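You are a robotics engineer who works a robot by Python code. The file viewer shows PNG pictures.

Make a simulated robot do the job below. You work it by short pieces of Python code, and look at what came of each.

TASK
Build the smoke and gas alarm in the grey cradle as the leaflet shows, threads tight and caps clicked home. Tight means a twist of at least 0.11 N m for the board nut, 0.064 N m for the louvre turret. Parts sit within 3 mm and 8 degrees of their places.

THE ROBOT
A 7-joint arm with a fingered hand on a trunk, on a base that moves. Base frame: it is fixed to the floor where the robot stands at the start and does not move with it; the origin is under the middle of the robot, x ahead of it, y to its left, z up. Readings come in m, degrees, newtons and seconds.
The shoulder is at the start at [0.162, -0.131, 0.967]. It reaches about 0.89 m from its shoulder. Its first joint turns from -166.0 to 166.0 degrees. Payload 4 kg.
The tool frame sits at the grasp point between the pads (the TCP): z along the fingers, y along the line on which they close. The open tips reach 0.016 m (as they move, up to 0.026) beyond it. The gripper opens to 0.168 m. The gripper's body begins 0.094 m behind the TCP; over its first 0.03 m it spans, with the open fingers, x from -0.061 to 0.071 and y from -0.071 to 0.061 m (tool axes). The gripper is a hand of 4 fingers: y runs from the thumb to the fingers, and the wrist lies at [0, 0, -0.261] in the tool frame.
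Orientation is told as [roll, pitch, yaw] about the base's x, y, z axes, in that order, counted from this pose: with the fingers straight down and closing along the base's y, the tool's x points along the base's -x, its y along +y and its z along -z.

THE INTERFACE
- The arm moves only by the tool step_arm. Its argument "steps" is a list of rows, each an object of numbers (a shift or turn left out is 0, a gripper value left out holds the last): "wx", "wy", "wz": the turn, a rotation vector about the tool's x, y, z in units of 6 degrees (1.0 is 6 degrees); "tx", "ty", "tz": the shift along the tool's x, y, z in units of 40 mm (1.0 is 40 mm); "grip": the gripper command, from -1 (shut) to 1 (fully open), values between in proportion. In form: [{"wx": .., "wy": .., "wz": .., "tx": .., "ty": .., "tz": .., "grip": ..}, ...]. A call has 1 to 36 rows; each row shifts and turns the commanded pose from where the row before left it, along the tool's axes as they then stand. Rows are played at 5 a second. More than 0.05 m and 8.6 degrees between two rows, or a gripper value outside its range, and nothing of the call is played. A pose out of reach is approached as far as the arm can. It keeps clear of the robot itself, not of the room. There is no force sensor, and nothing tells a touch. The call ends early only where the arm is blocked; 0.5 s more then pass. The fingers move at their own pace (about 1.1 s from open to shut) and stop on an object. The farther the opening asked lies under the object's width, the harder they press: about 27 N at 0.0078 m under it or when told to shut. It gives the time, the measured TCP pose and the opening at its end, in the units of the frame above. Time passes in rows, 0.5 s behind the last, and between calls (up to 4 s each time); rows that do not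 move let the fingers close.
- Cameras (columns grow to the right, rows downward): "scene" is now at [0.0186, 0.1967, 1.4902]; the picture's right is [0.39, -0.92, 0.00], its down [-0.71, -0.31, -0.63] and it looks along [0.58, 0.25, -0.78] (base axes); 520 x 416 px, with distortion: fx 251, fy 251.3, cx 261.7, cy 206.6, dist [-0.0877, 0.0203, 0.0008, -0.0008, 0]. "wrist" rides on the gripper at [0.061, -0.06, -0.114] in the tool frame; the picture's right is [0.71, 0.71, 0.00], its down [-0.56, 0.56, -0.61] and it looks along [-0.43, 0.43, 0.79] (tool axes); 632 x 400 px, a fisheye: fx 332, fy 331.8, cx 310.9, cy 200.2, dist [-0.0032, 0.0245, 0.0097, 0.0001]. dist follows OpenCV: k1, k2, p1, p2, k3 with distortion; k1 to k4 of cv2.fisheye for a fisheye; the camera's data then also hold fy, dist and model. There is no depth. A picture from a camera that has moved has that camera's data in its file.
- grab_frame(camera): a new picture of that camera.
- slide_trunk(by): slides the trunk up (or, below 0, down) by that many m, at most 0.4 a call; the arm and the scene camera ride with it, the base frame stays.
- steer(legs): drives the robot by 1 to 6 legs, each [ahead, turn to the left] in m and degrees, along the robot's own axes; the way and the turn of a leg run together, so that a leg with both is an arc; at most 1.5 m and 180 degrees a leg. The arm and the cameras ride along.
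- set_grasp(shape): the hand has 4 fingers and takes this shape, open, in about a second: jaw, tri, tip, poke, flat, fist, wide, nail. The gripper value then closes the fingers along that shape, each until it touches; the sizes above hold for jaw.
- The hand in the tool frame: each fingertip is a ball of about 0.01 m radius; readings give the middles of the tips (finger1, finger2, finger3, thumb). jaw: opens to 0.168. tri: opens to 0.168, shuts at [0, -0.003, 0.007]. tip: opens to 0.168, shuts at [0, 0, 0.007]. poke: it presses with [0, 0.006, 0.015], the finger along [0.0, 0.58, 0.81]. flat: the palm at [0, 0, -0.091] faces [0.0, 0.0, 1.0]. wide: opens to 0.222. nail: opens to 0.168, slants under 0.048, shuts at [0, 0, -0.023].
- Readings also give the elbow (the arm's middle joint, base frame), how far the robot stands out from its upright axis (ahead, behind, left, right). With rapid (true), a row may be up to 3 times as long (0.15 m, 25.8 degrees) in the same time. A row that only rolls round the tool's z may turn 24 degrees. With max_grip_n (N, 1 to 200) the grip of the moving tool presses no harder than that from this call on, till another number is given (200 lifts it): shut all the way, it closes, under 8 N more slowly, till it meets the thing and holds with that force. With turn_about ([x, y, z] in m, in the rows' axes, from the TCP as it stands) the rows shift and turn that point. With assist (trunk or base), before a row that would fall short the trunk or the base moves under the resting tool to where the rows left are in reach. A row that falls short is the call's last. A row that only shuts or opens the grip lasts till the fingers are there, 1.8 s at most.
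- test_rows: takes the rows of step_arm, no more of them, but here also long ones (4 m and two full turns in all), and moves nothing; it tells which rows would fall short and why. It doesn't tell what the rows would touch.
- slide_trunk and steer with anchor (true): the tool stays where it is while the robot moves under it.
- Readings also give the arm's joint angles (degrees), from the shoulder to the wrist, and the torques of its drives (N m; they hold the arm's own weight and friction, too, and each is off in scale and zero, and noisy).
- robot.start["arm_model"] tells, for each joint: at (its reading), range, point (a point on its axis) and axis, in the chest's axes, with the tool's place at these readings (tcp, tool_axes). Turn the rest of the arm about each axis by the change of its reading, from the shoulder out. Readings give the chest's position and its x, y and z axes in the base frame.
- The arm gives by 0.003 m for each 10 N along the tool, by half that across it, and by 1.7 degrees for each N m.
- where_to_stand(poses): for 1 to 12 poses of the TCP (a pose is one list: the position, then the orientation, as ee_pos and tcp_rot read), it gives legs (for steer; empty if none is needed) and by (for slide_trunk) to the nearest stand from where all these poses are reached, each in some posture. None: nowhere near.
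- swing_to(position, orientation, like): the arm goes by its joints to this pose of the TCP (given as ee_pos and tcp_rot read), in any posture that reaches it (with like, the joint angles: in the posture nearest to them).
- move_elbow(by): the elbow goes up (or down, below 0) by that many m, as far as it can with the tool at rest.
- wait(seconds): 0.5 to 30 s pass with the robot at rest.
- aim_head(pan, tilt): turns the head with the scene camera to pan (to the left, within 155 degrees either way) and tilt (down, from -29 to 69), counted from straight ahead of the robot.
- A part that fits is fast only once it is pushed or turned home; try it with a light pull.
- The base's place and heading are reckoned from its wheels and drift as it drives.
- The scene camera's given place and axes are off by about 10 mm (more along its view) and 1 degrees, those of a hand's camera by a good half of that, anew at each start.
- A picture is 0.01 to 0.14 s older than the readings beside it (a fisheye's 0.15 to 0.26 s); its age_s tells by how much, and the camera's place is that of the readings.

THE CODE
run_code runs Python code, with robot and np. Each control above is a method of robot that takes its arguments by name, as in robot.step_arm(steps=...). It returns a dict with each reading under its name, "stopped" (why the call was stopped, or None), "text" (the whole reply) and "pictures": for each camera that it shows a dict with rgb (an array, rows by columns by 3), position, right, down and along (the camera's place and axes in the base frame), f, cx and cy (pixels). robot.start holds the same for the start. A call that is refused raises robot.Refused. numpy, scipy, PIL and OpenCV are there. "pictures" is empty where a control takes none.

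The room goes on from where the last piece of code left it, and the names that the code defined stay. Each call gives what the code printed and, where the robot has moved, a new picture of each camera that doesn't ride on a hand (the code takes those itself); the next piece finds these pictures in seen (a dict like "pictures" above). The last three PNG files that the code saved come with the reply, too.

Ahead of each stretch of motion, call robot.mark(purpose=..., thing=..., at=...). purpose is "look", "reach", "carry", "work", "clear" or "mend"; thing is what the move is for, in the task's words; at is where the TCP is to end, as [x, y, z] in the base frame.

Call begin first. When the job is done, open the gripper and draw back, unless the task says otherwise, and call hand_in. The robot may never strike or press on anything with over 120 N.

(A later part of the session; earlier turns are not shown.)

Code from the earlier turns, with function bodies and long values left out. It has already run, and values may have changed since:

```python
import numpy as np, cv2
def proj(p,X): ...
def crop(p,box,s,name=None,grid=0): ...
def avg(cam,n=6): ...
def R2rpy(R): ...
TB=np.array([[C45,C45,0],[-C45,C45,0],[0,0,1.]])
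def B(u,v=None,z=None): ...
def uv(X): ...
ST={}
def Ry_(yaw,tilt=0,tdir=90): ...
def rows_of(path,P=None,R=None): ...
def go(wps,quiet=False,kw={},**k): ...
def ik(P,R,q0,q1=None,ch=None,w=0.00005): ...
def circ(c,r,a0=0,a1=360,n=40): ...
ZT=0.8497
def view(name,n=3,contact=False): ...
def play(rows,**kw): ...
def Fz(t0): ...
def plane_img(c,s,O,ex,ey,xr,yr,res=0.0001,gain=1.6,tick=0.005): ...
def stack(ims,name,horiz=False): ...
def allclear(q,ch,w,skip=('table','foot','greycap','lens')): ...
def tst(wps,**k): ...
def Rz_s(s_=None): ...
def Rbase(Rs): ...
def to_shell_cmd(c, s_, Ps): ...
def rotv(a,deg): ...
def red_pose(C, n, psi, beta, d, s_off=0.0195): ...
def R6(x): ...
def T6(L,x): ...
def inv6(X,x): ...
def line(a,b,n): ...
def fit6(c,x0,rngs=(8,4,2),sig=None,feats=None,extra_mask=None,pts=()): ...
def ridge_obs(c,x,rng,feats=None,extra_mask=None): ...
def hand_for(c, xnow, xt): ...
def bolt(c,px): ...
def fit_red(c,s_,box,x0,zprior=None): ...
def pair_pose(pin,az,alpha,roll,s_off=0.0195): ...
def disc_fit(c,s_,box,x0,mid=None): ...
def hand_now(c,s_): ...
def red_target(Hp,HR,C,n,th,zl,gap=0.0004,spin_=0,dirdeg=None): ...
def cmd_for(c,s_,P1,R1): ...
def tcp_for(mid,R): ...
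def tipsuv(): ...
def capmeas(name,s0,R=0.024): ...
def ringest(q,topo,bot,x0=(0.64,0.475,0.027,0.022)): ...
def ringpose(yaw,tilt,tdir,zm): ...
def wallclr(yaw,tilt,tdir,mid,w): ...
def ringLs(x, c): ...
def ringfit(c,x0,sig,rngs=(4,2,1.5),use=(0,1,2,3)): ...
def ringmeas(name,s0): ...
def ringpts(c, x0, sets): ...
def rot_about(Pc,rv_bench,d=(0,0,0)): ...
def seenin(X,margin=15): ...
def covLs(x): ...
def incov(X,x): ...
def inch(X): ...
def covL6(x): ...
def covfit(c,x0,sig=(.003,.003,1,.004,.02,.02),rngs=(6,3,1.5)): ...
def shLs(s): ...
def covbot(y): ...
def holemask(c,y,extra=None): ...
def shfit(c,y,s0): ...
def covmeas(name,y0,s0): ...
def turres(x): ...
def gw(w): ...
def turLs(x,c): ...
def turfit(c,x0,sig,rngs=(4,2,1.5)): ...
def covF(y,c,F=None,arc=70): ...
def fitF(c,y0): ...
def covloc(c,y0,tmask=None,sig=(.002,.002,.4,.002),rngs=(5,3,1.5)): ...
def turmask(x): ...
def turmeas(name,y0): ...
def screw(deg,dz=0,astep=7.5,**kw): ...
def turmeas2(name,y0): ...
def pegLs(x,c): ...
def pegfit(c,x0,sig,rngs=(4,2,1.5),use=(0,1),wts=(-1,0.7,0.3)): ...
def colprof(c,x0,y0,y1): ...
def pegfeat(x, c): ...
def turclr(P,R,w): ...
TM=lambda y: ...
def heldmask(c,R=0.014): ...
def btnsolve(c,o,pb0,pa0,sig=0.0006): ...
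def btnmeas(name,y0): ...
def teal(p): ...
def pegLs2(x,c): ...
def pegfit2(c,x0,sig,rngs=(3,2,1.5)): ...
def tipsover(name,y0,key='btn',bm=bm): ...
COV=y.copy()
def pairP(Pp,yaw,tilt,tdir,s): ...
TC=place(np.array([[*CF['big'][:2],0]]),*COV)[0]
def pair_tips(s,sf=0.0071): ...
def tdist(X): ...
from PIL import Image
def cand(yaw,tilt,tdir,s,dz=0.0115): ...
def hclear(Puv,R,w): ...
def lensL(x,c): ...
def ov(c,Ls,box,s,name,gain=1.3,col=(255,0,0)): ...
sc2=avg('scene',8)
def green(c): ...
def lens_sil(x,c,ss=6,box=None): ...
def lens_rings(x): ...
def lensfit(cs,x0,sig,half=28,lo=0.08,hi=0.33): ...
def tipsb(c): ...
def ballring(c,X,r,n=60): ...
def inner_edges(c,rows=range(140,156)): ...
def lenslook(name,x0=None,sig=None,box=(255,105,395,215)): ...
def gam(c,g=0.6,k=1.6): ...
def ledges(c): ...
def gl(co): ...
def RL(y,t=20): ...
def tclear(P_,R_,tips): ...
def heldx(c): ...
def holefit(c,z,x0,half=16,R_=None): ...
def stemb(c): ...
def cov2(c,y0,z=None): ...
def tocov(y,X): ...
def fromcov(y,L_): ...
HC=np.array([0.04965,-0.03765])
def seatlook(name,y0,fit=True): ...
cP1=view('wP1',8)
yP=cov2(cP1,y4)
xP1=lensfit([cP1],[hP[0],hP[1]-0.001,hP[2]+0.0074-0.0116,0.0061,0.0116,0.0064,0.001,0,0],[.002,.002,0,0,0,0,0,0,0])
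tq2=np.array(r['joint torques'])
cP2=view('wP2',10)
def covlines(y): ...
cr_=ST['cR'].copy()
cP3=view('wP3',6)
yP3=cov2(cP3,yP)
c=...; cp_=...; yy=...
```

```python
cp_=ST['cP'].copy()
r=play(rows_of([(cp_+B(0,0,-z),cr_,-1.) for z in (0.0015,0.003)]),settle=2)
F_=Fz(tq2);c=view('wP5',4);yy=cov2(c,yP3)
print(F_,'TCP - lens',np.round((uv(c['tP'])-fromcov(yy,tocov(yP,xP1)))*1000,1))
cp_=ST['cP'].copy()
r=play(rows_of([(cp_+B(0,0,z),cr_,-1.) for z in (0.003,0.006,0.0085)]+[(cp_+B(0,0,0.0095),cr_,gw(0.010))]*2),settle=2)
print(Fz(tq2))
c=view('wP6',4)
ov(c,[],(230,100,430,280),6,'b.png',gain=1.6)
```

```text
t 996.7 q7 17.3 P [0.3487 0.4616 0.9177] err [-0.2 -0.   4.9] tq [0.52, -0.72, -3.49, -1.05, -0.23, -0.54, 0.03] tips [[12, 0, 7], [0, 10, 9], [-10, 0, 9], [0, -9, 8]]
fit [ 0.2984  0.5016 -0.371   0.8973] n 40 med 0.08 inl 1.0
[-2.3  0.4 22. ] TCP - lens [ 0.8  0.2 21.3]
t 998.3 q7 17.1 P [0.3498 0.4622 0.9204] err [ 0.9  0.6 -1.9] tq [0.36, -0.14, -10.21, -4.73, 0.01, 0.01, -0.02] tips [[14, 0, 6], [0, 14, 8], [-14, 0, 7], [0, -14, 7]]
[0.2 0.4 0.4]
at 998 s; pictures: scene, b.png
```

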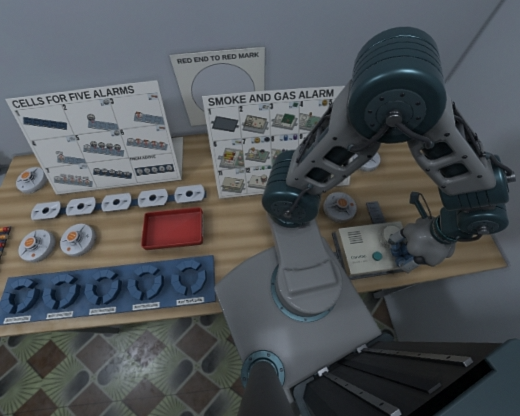

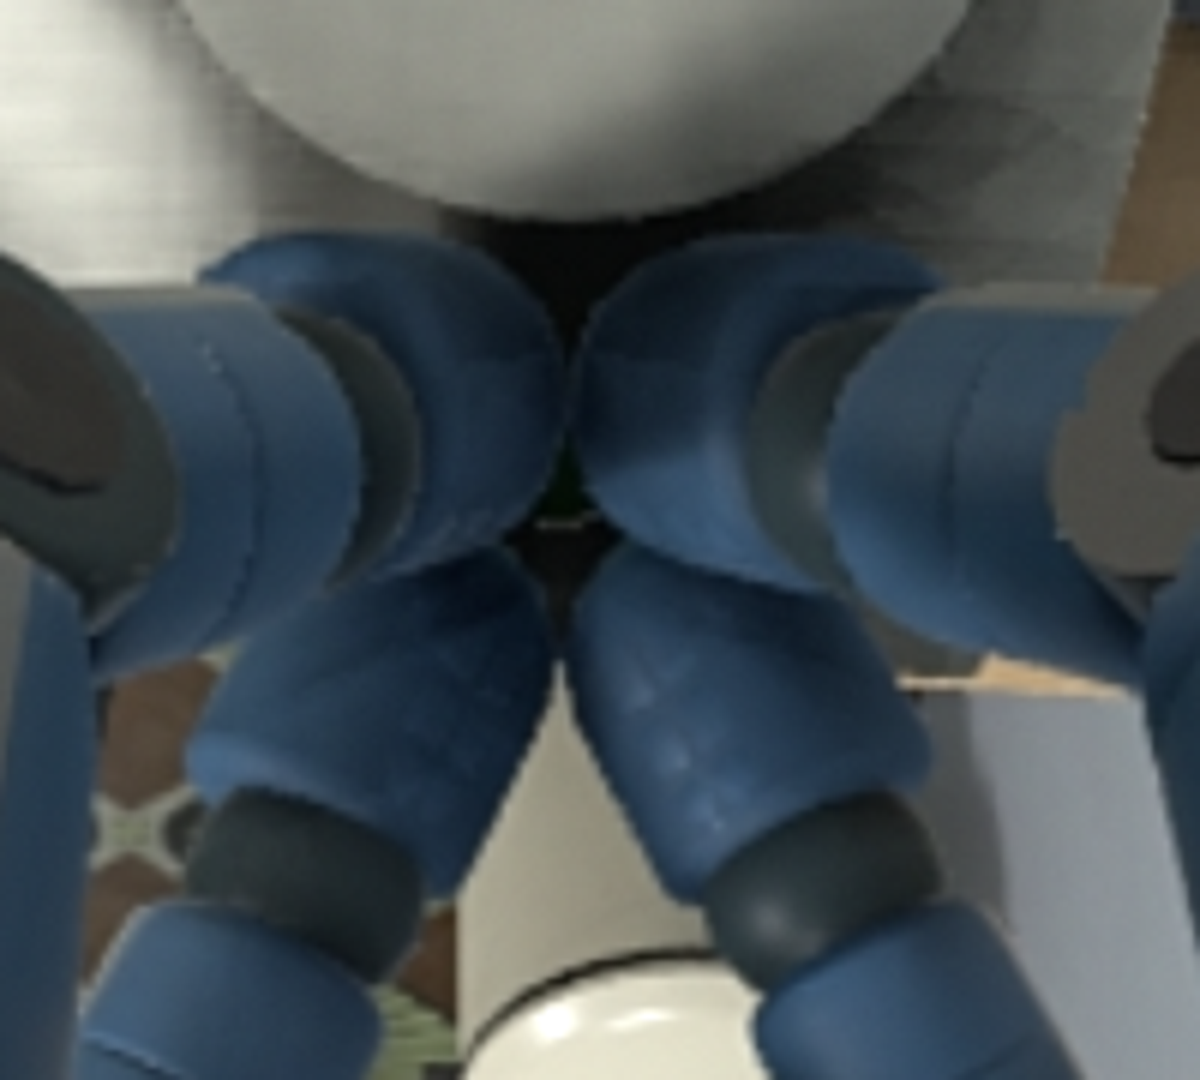

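```python
cp_=ST['cP'].copy()
robot.mark(purpose='clear',thing='green lens',at=[float(x) for x in cp_+B(0,0,0.035)])
r=go([dict(P=cp_+B(0,0,0.014),R=cr_,g=gw(0.014),step=0.006),dict(P=cp_+B(0,0,0.035),R=cr_,g=gw(0.075),step=0.012)],kw=dict(settle=2))
cP7=view('wP7',10);y7=cov2(cP7,yP3);h7=fromcov(y7,HC)
x7=np.array([h7[0],h7[1],h7[2]+0.0064-0.0116,0.0061,0.0116,0.0064,0.0036,0,0])
pc=proj(cP7,B(h7));bx_=(int(pc[0])-28,int(pc[1])-22,int(pc[0])+28,int(pc[1])+34);g_=gam(cP7,0.7,1.4)
stack([ov(g_,[],bx_,13,None,gain=1),ov(g_,lens_rings(x7)[:2],bx_,13,None,gain=1)],'b.png',horiz=True)
ov(cP7,covlines(y7),(0,0,632,400),2.5,'a.png',gain=1.1)
```

```text
t 1000.2 uvz [0.3498 0.4634 0.955 ] rot [-0.2, -0.1, -175.2] w 0.0737 wide stop None
  q [13.7, 117.1, 6.5, 121.2, 0.1, 52.4, 17.1] tq [0.15, -0.17, -9.36, -4.81, 0.03, 0.03, -0.01] chestz 1.1058 base [0.0956 0.3656] 62.7
  err uvz mm [ 0.9  1.7 -2.3] deg [ 0.05  0.22 -0.2 ]
fit [ 0.2982  0.5027 -0.5091  0.8973] n 47 med 0.12 inl 0.89
at 1000 s; pictures: scene, b.png, a.png
```

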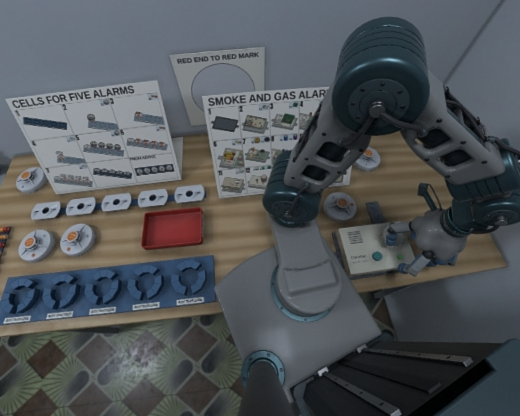

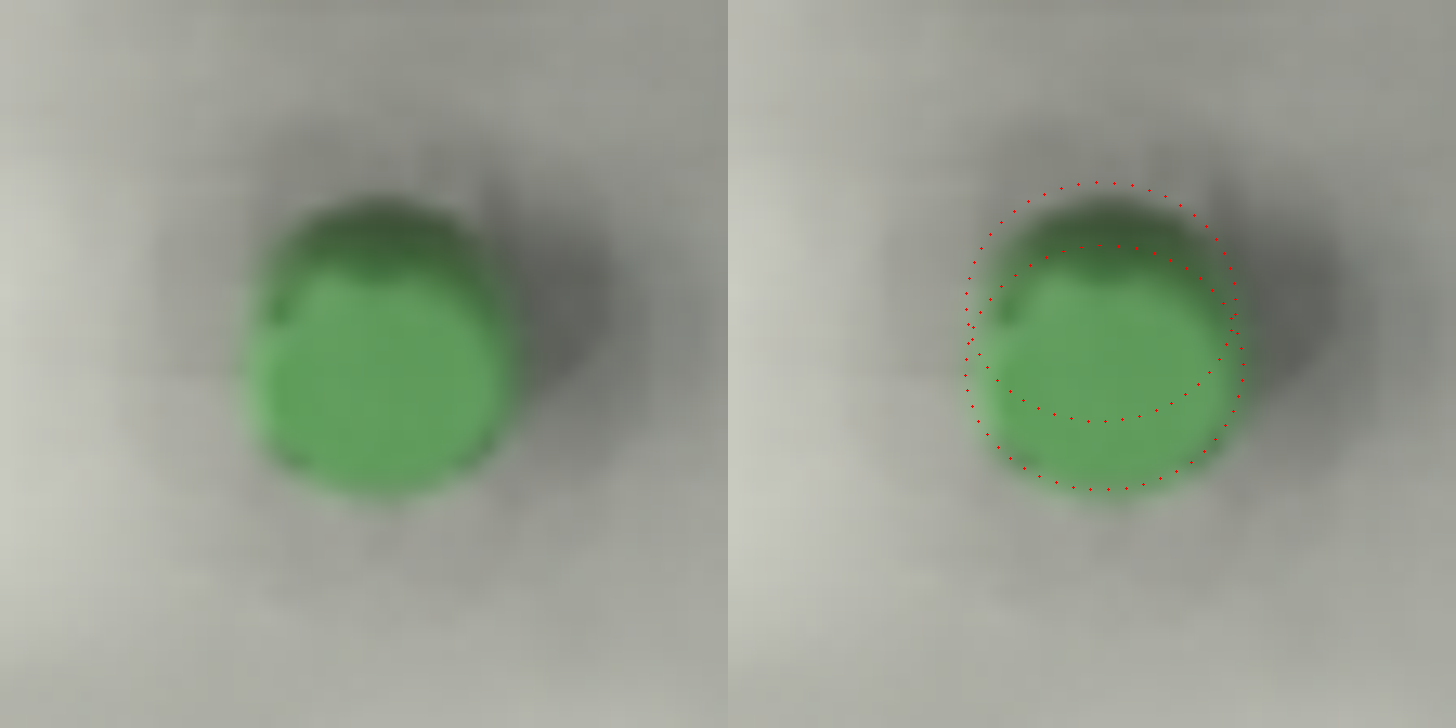

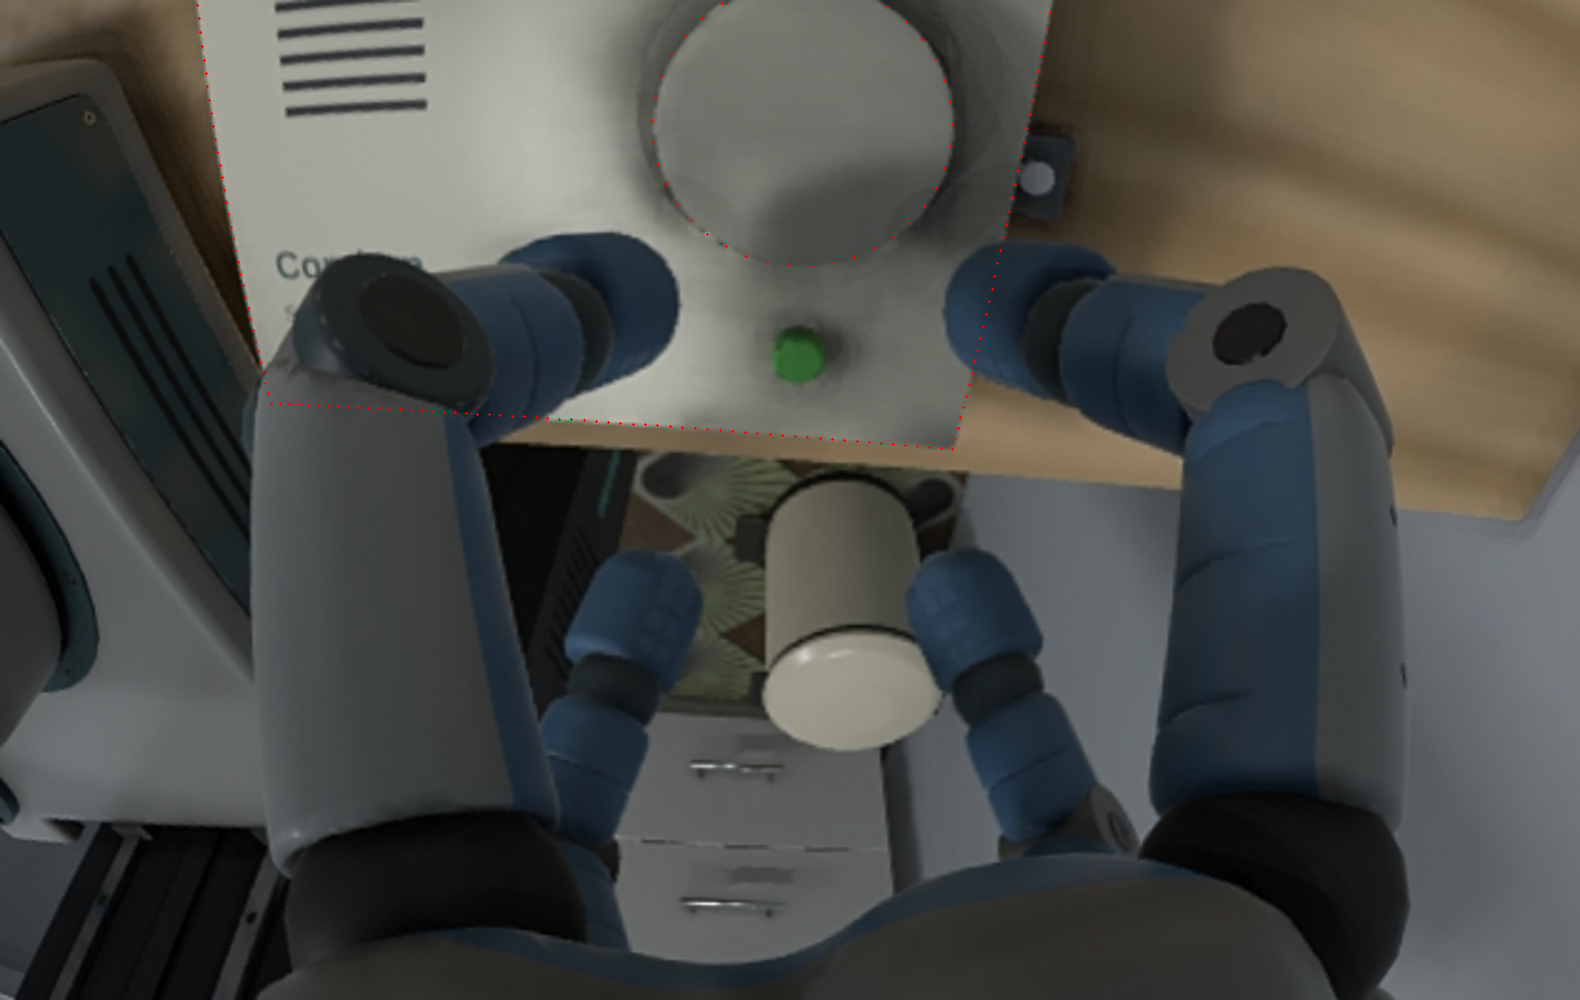

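```python
PF=B(0.43,0.53,1.07)
way=[dict(P=B(0.36,0.475,1.0),R=Ry_(190),g=gw(0.12),step=0.03),dict(P=PF,R=Ry_(215),g=gw(0.168),step=0.04)]
print(tst(way));print(allclear(ik(PF,Ry_(215),np.array(ST['r']['joint angles']))[0],None,0.168))
robot.mark(purpose='clear',thing='smoke and gas alarm',at=[float(x) for x in PF])
r=go(way,kw=dict(settle=2))
scF=avg('scene',10);cF=view('wF',6)
crop(np.array(scF['rgb'],float)*1.25,(0,0,520,416),3,'a.png')
crop(np.array(scF['rgb'],float)*1.3,(195,80,435,290),6,'b.png')
ov(cF,[],(0,0,632,400),2.5,'c.png',gain=1.2)
```

```text
(5, 'every row is in reach\nfingertips at the last pose, as now bent (base frame): [[0.718, 0.097, 1.061], [0.706, 0.032, 1.06], [0.641, 0.043, 1.06], [0.653, 0.109, 1.061]]')
{'l1': (230.1, 'fing'), 'l2': (569.8, 'fore'), 'wall': (377.9, 'fing'), 'rwall': (166.4, 'fing'), 'rib': (277.6, 'fing')}
t 1002.2 uvz [0.4293 0.53   1.0689] rot [-0.1, 0.0, -145.1] w 0.1679 wide stop None
  q [18.8, 98.0, 8.0, 95.4, 0.0, 76.7, 1.3] tq [0.15, 0.35, -11.32, -5.35, -0.05, -0.01, 0.0] chestz 1.1058 base [0.0956 0.3656] 62.7
  err uvz mm [-0.7 -0.  -1.1] deg [ 0.02  0.1  -0.1 ]
at 1002 s; pictures: scene, a.png, b.png, c.png
```

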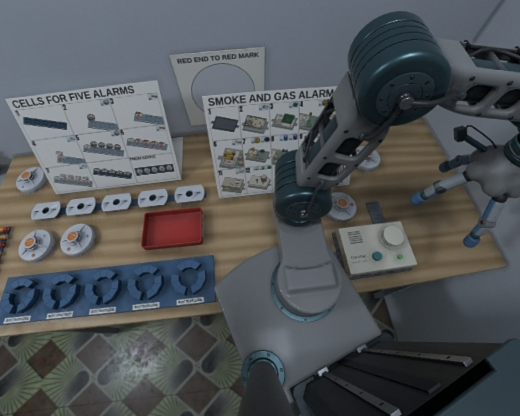

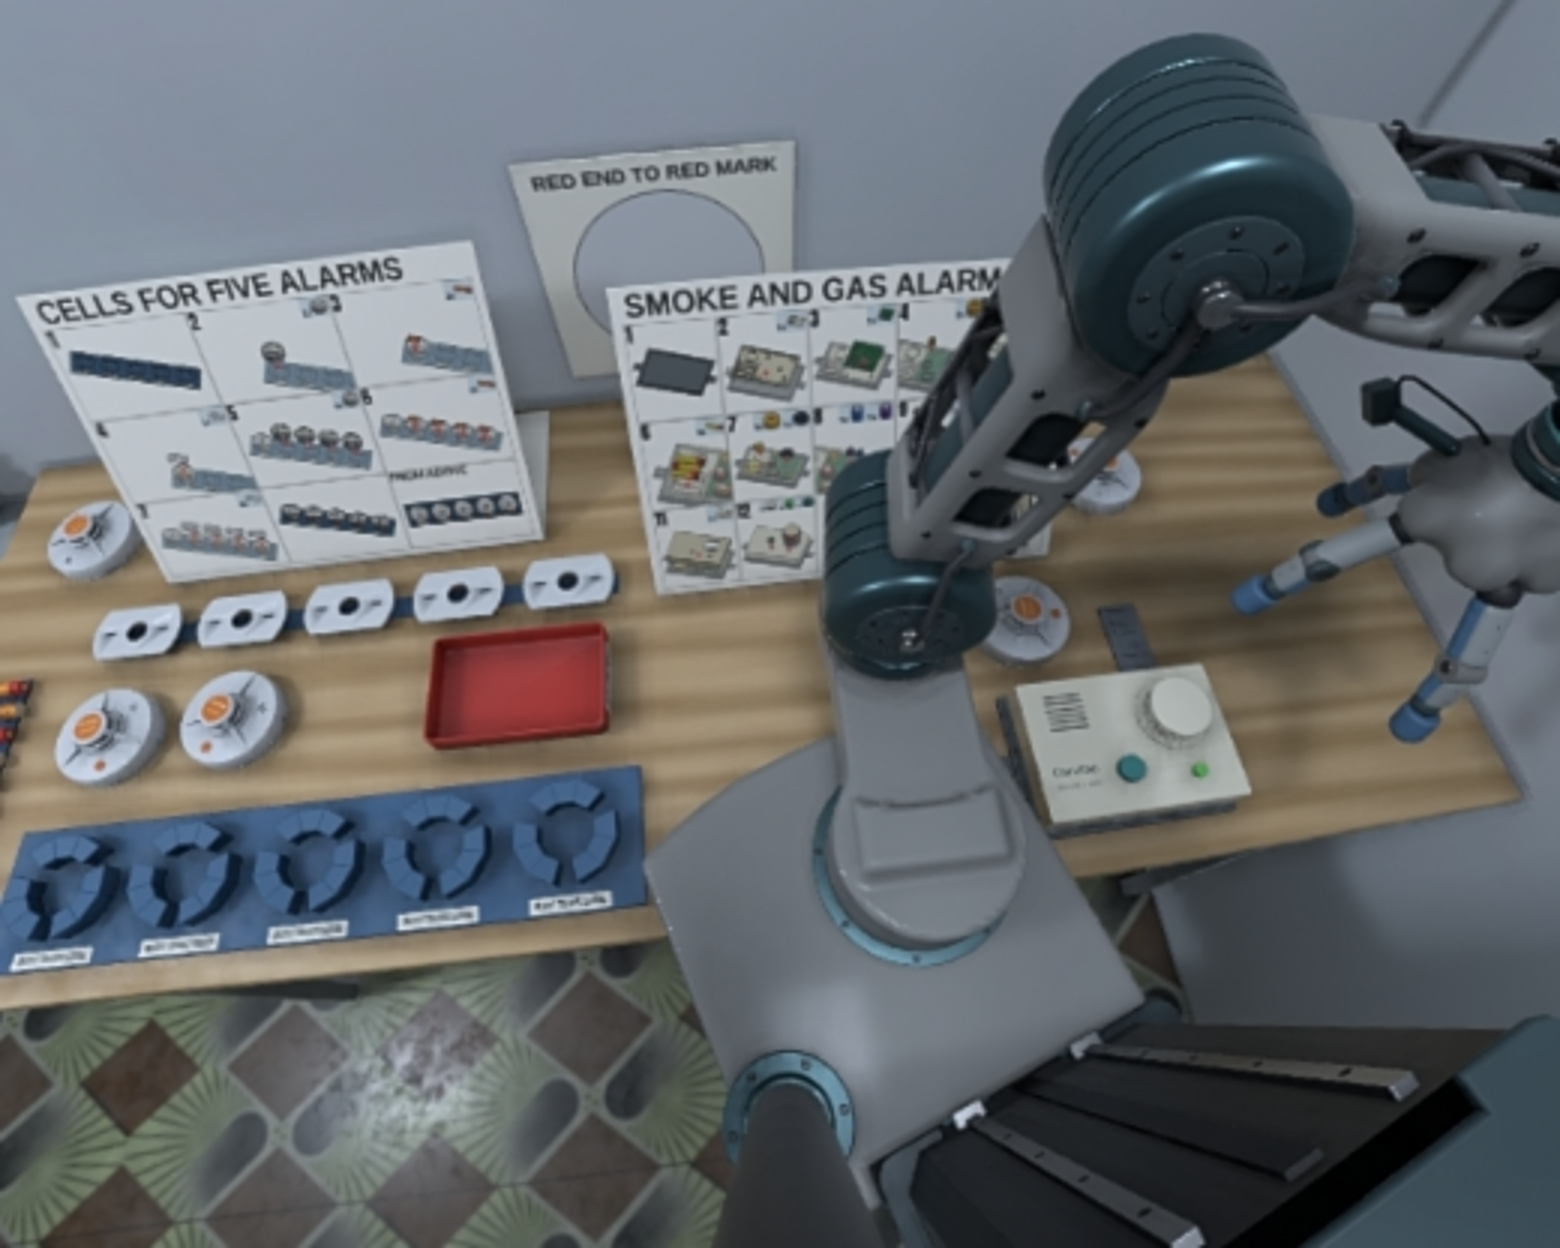

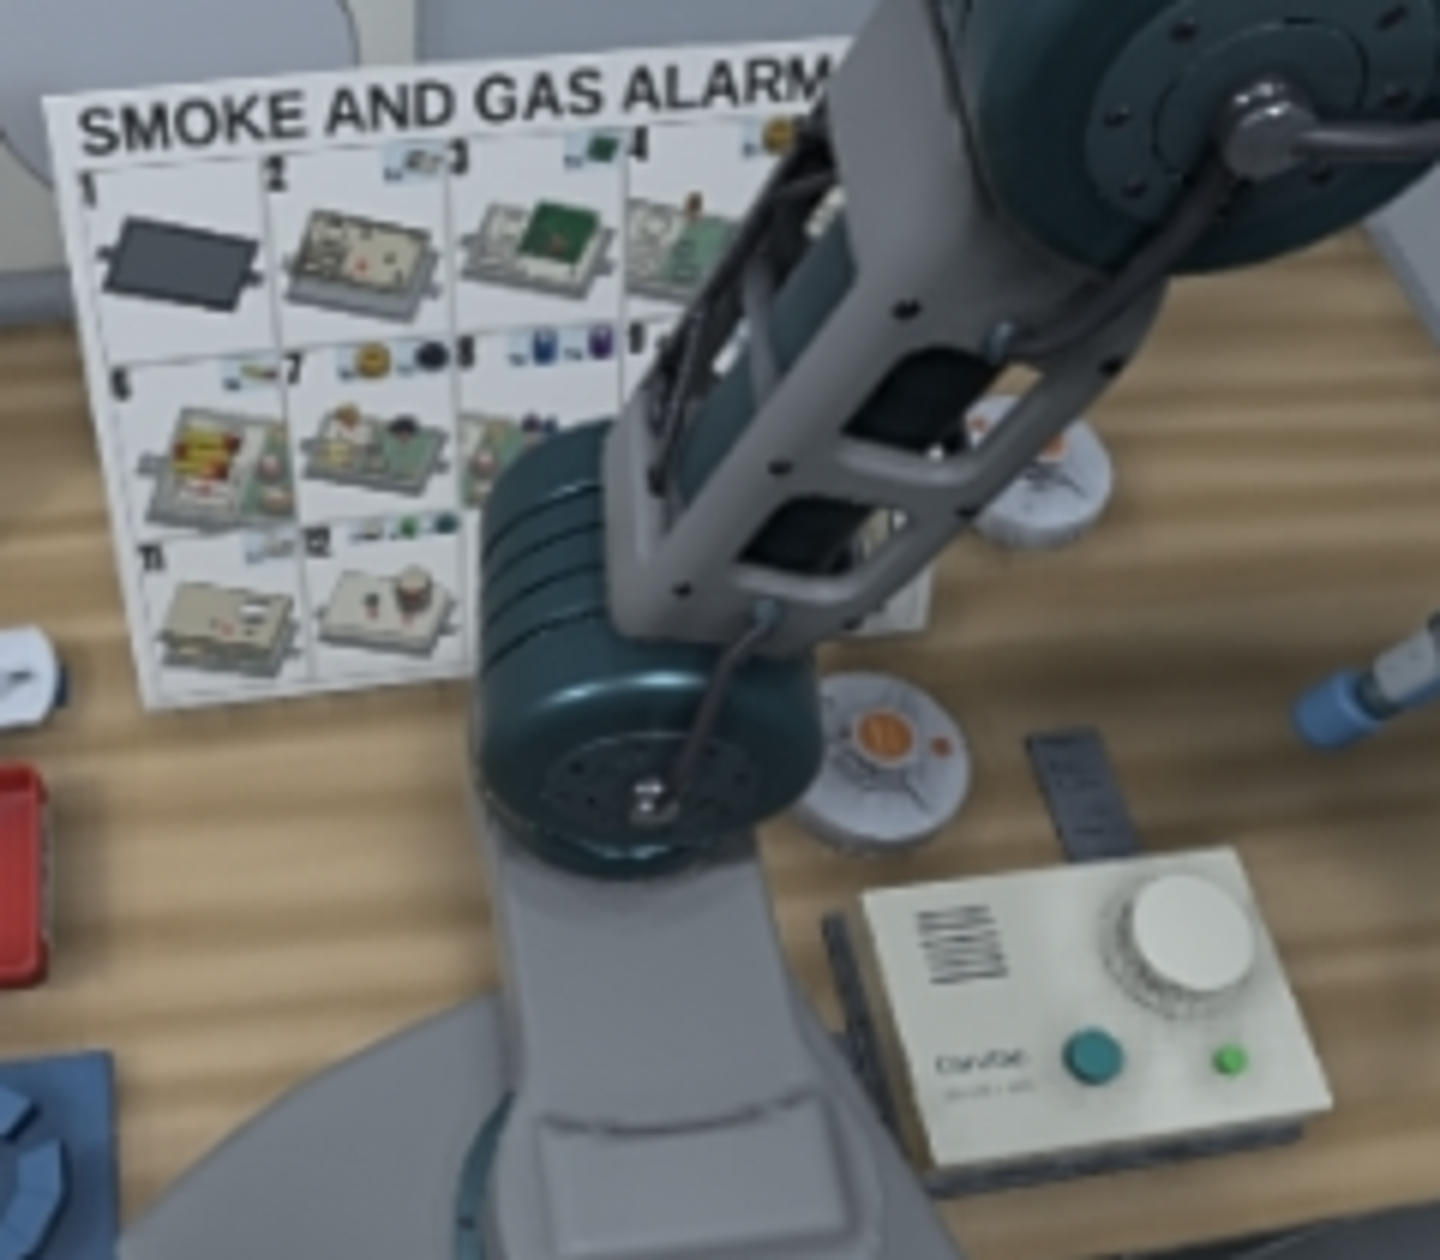

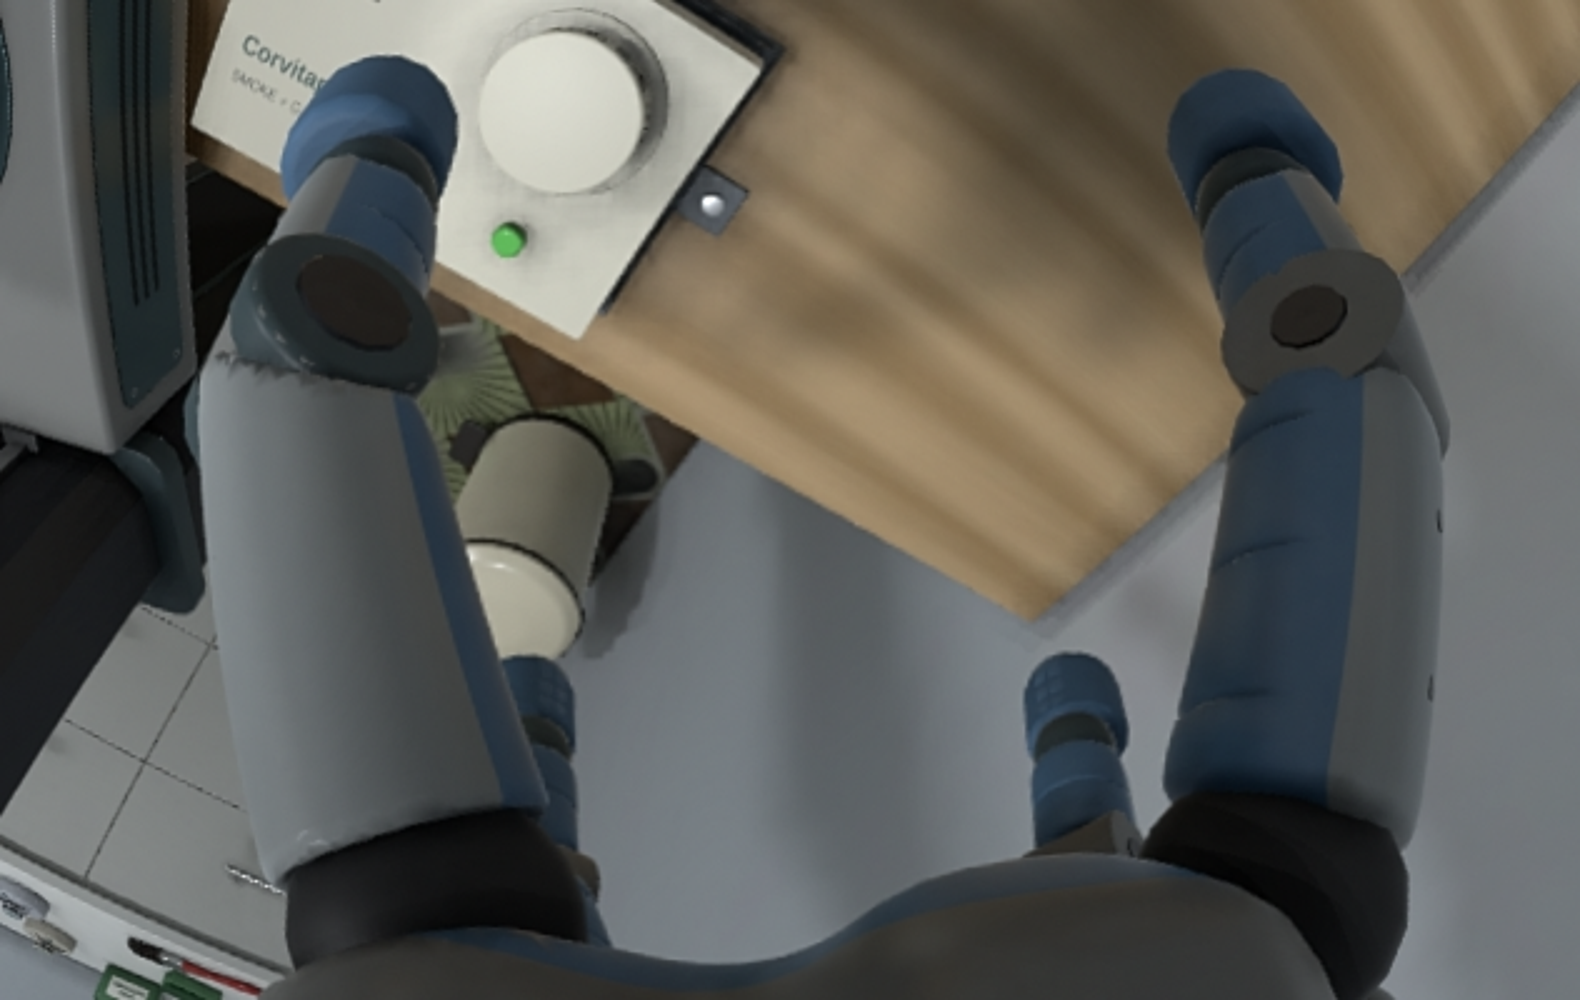

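```python
p0=robot.start['pictures']['scene']
def topv(p,off=(0,0),z=ZT+0.01):
    im,q_=plane_img(p,B(-1.0+off[0],1.02+off[1],z),B(1,0,0),B(0,-1,0),1720,640,0.001)
    return Image.fromarray(np.clip(im*1.3,0,255).astype(np.uint8))
stack([topv(p0,(0.011,0.009)),topv(sc2),topv(scF)],'a.png')
```

```text
Traceback (most recent call last):
  File "code555", line 5, in <module>
    stack([topv(p0,(0.011,0.009)),topv(sc2),topv(scF)],'a.png')
           ~~~~^^^^^^^^^^^^^^^^^^
  File "code555", line 3, in topv
    im,q_=plane_img(p,B(-1.0+off[0],1.02+off[1],z),B(1,0,0),B(0,-1,0),1720,640,0.001)
          ~~~~~~~~~^^^^^^^^^^^^^^^^^^^^^^^^^^^^^^^^^^^^^^^^^^^^^^^^^^^^^^^^^^^^^^^^^^
  File "code217", line 5, in plane_img
    xs=np.arange(xr[0],xr[1],res); ys=np.arange(yr[1],yr[0],-res)
                 ~~^^^
TypeError: 'int' object is not subscriptable
at 1002 s; pictures: none, as the robot has not moved
```

```python
def topv(p,off=(0,0),z=ZT+0.01):
    uu,vv=np.meshgrid(-1.0+off[0]+np.arange(1720)*0.001,1.02+off[1]-np.arange(640)*0.001)
    X=np.stack([uu,vv,np.full_like(uu,z)],-1).reshape(-1,3)@TB.T
    q_=proj(p,X).reshape(640,1720,2).astype(np.float32)
    cz=((X-p['position'])@np.array(p['along'])).reshape(640,1720)
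    im=cv2.remap(np.array(p['rgb'],np.float32),q_[...,0],q_[...,1],cv2.INTER_CUBIC)*(cz>0.05)[...,None]
    return Image.fromarray(np.clip(im*1.3,0,255).astype(np.uint8))
stack([topv(p0,(0.011,0.009)),topv(sc2)],'a.png')
```

```text
at 1002 s; pictures: a.png
```

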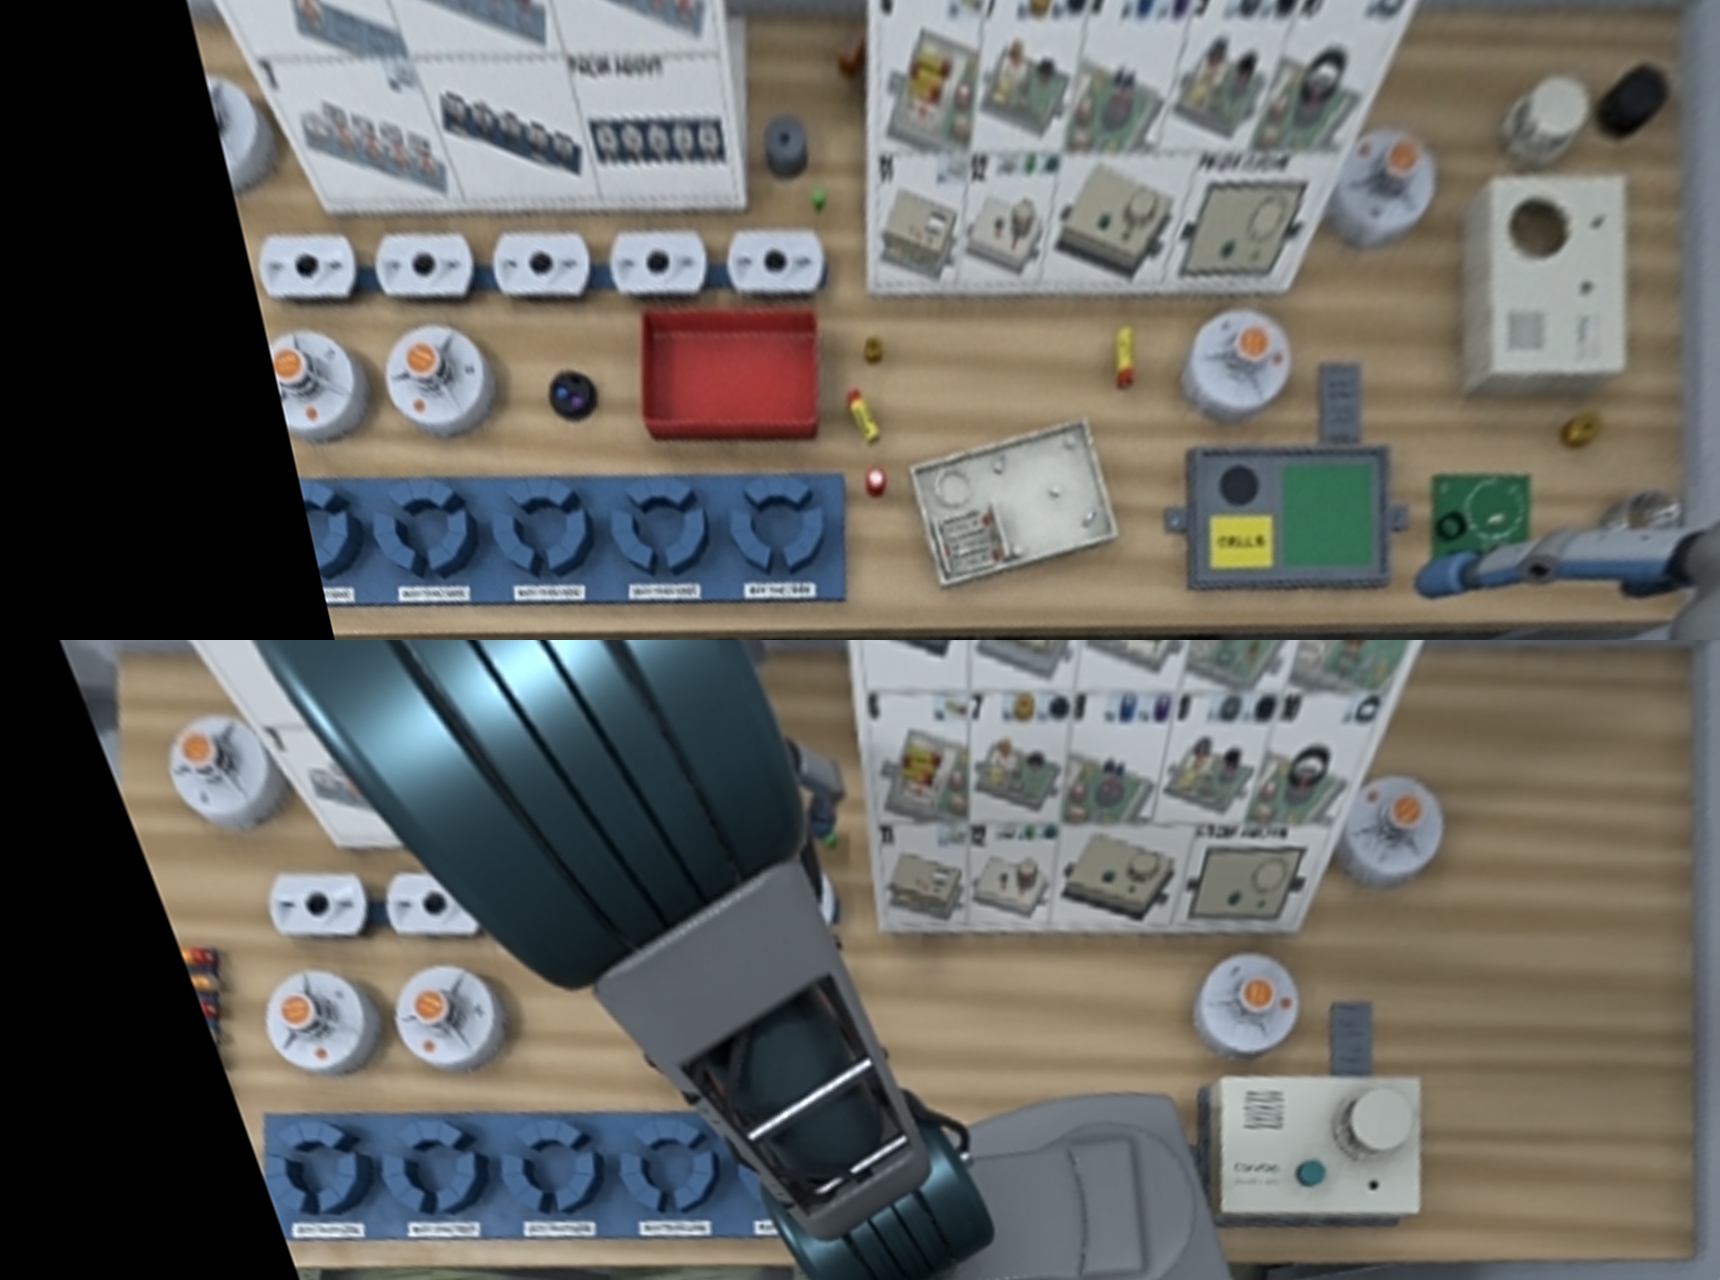

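Request:
hand_in()

```text
Handed in.
```

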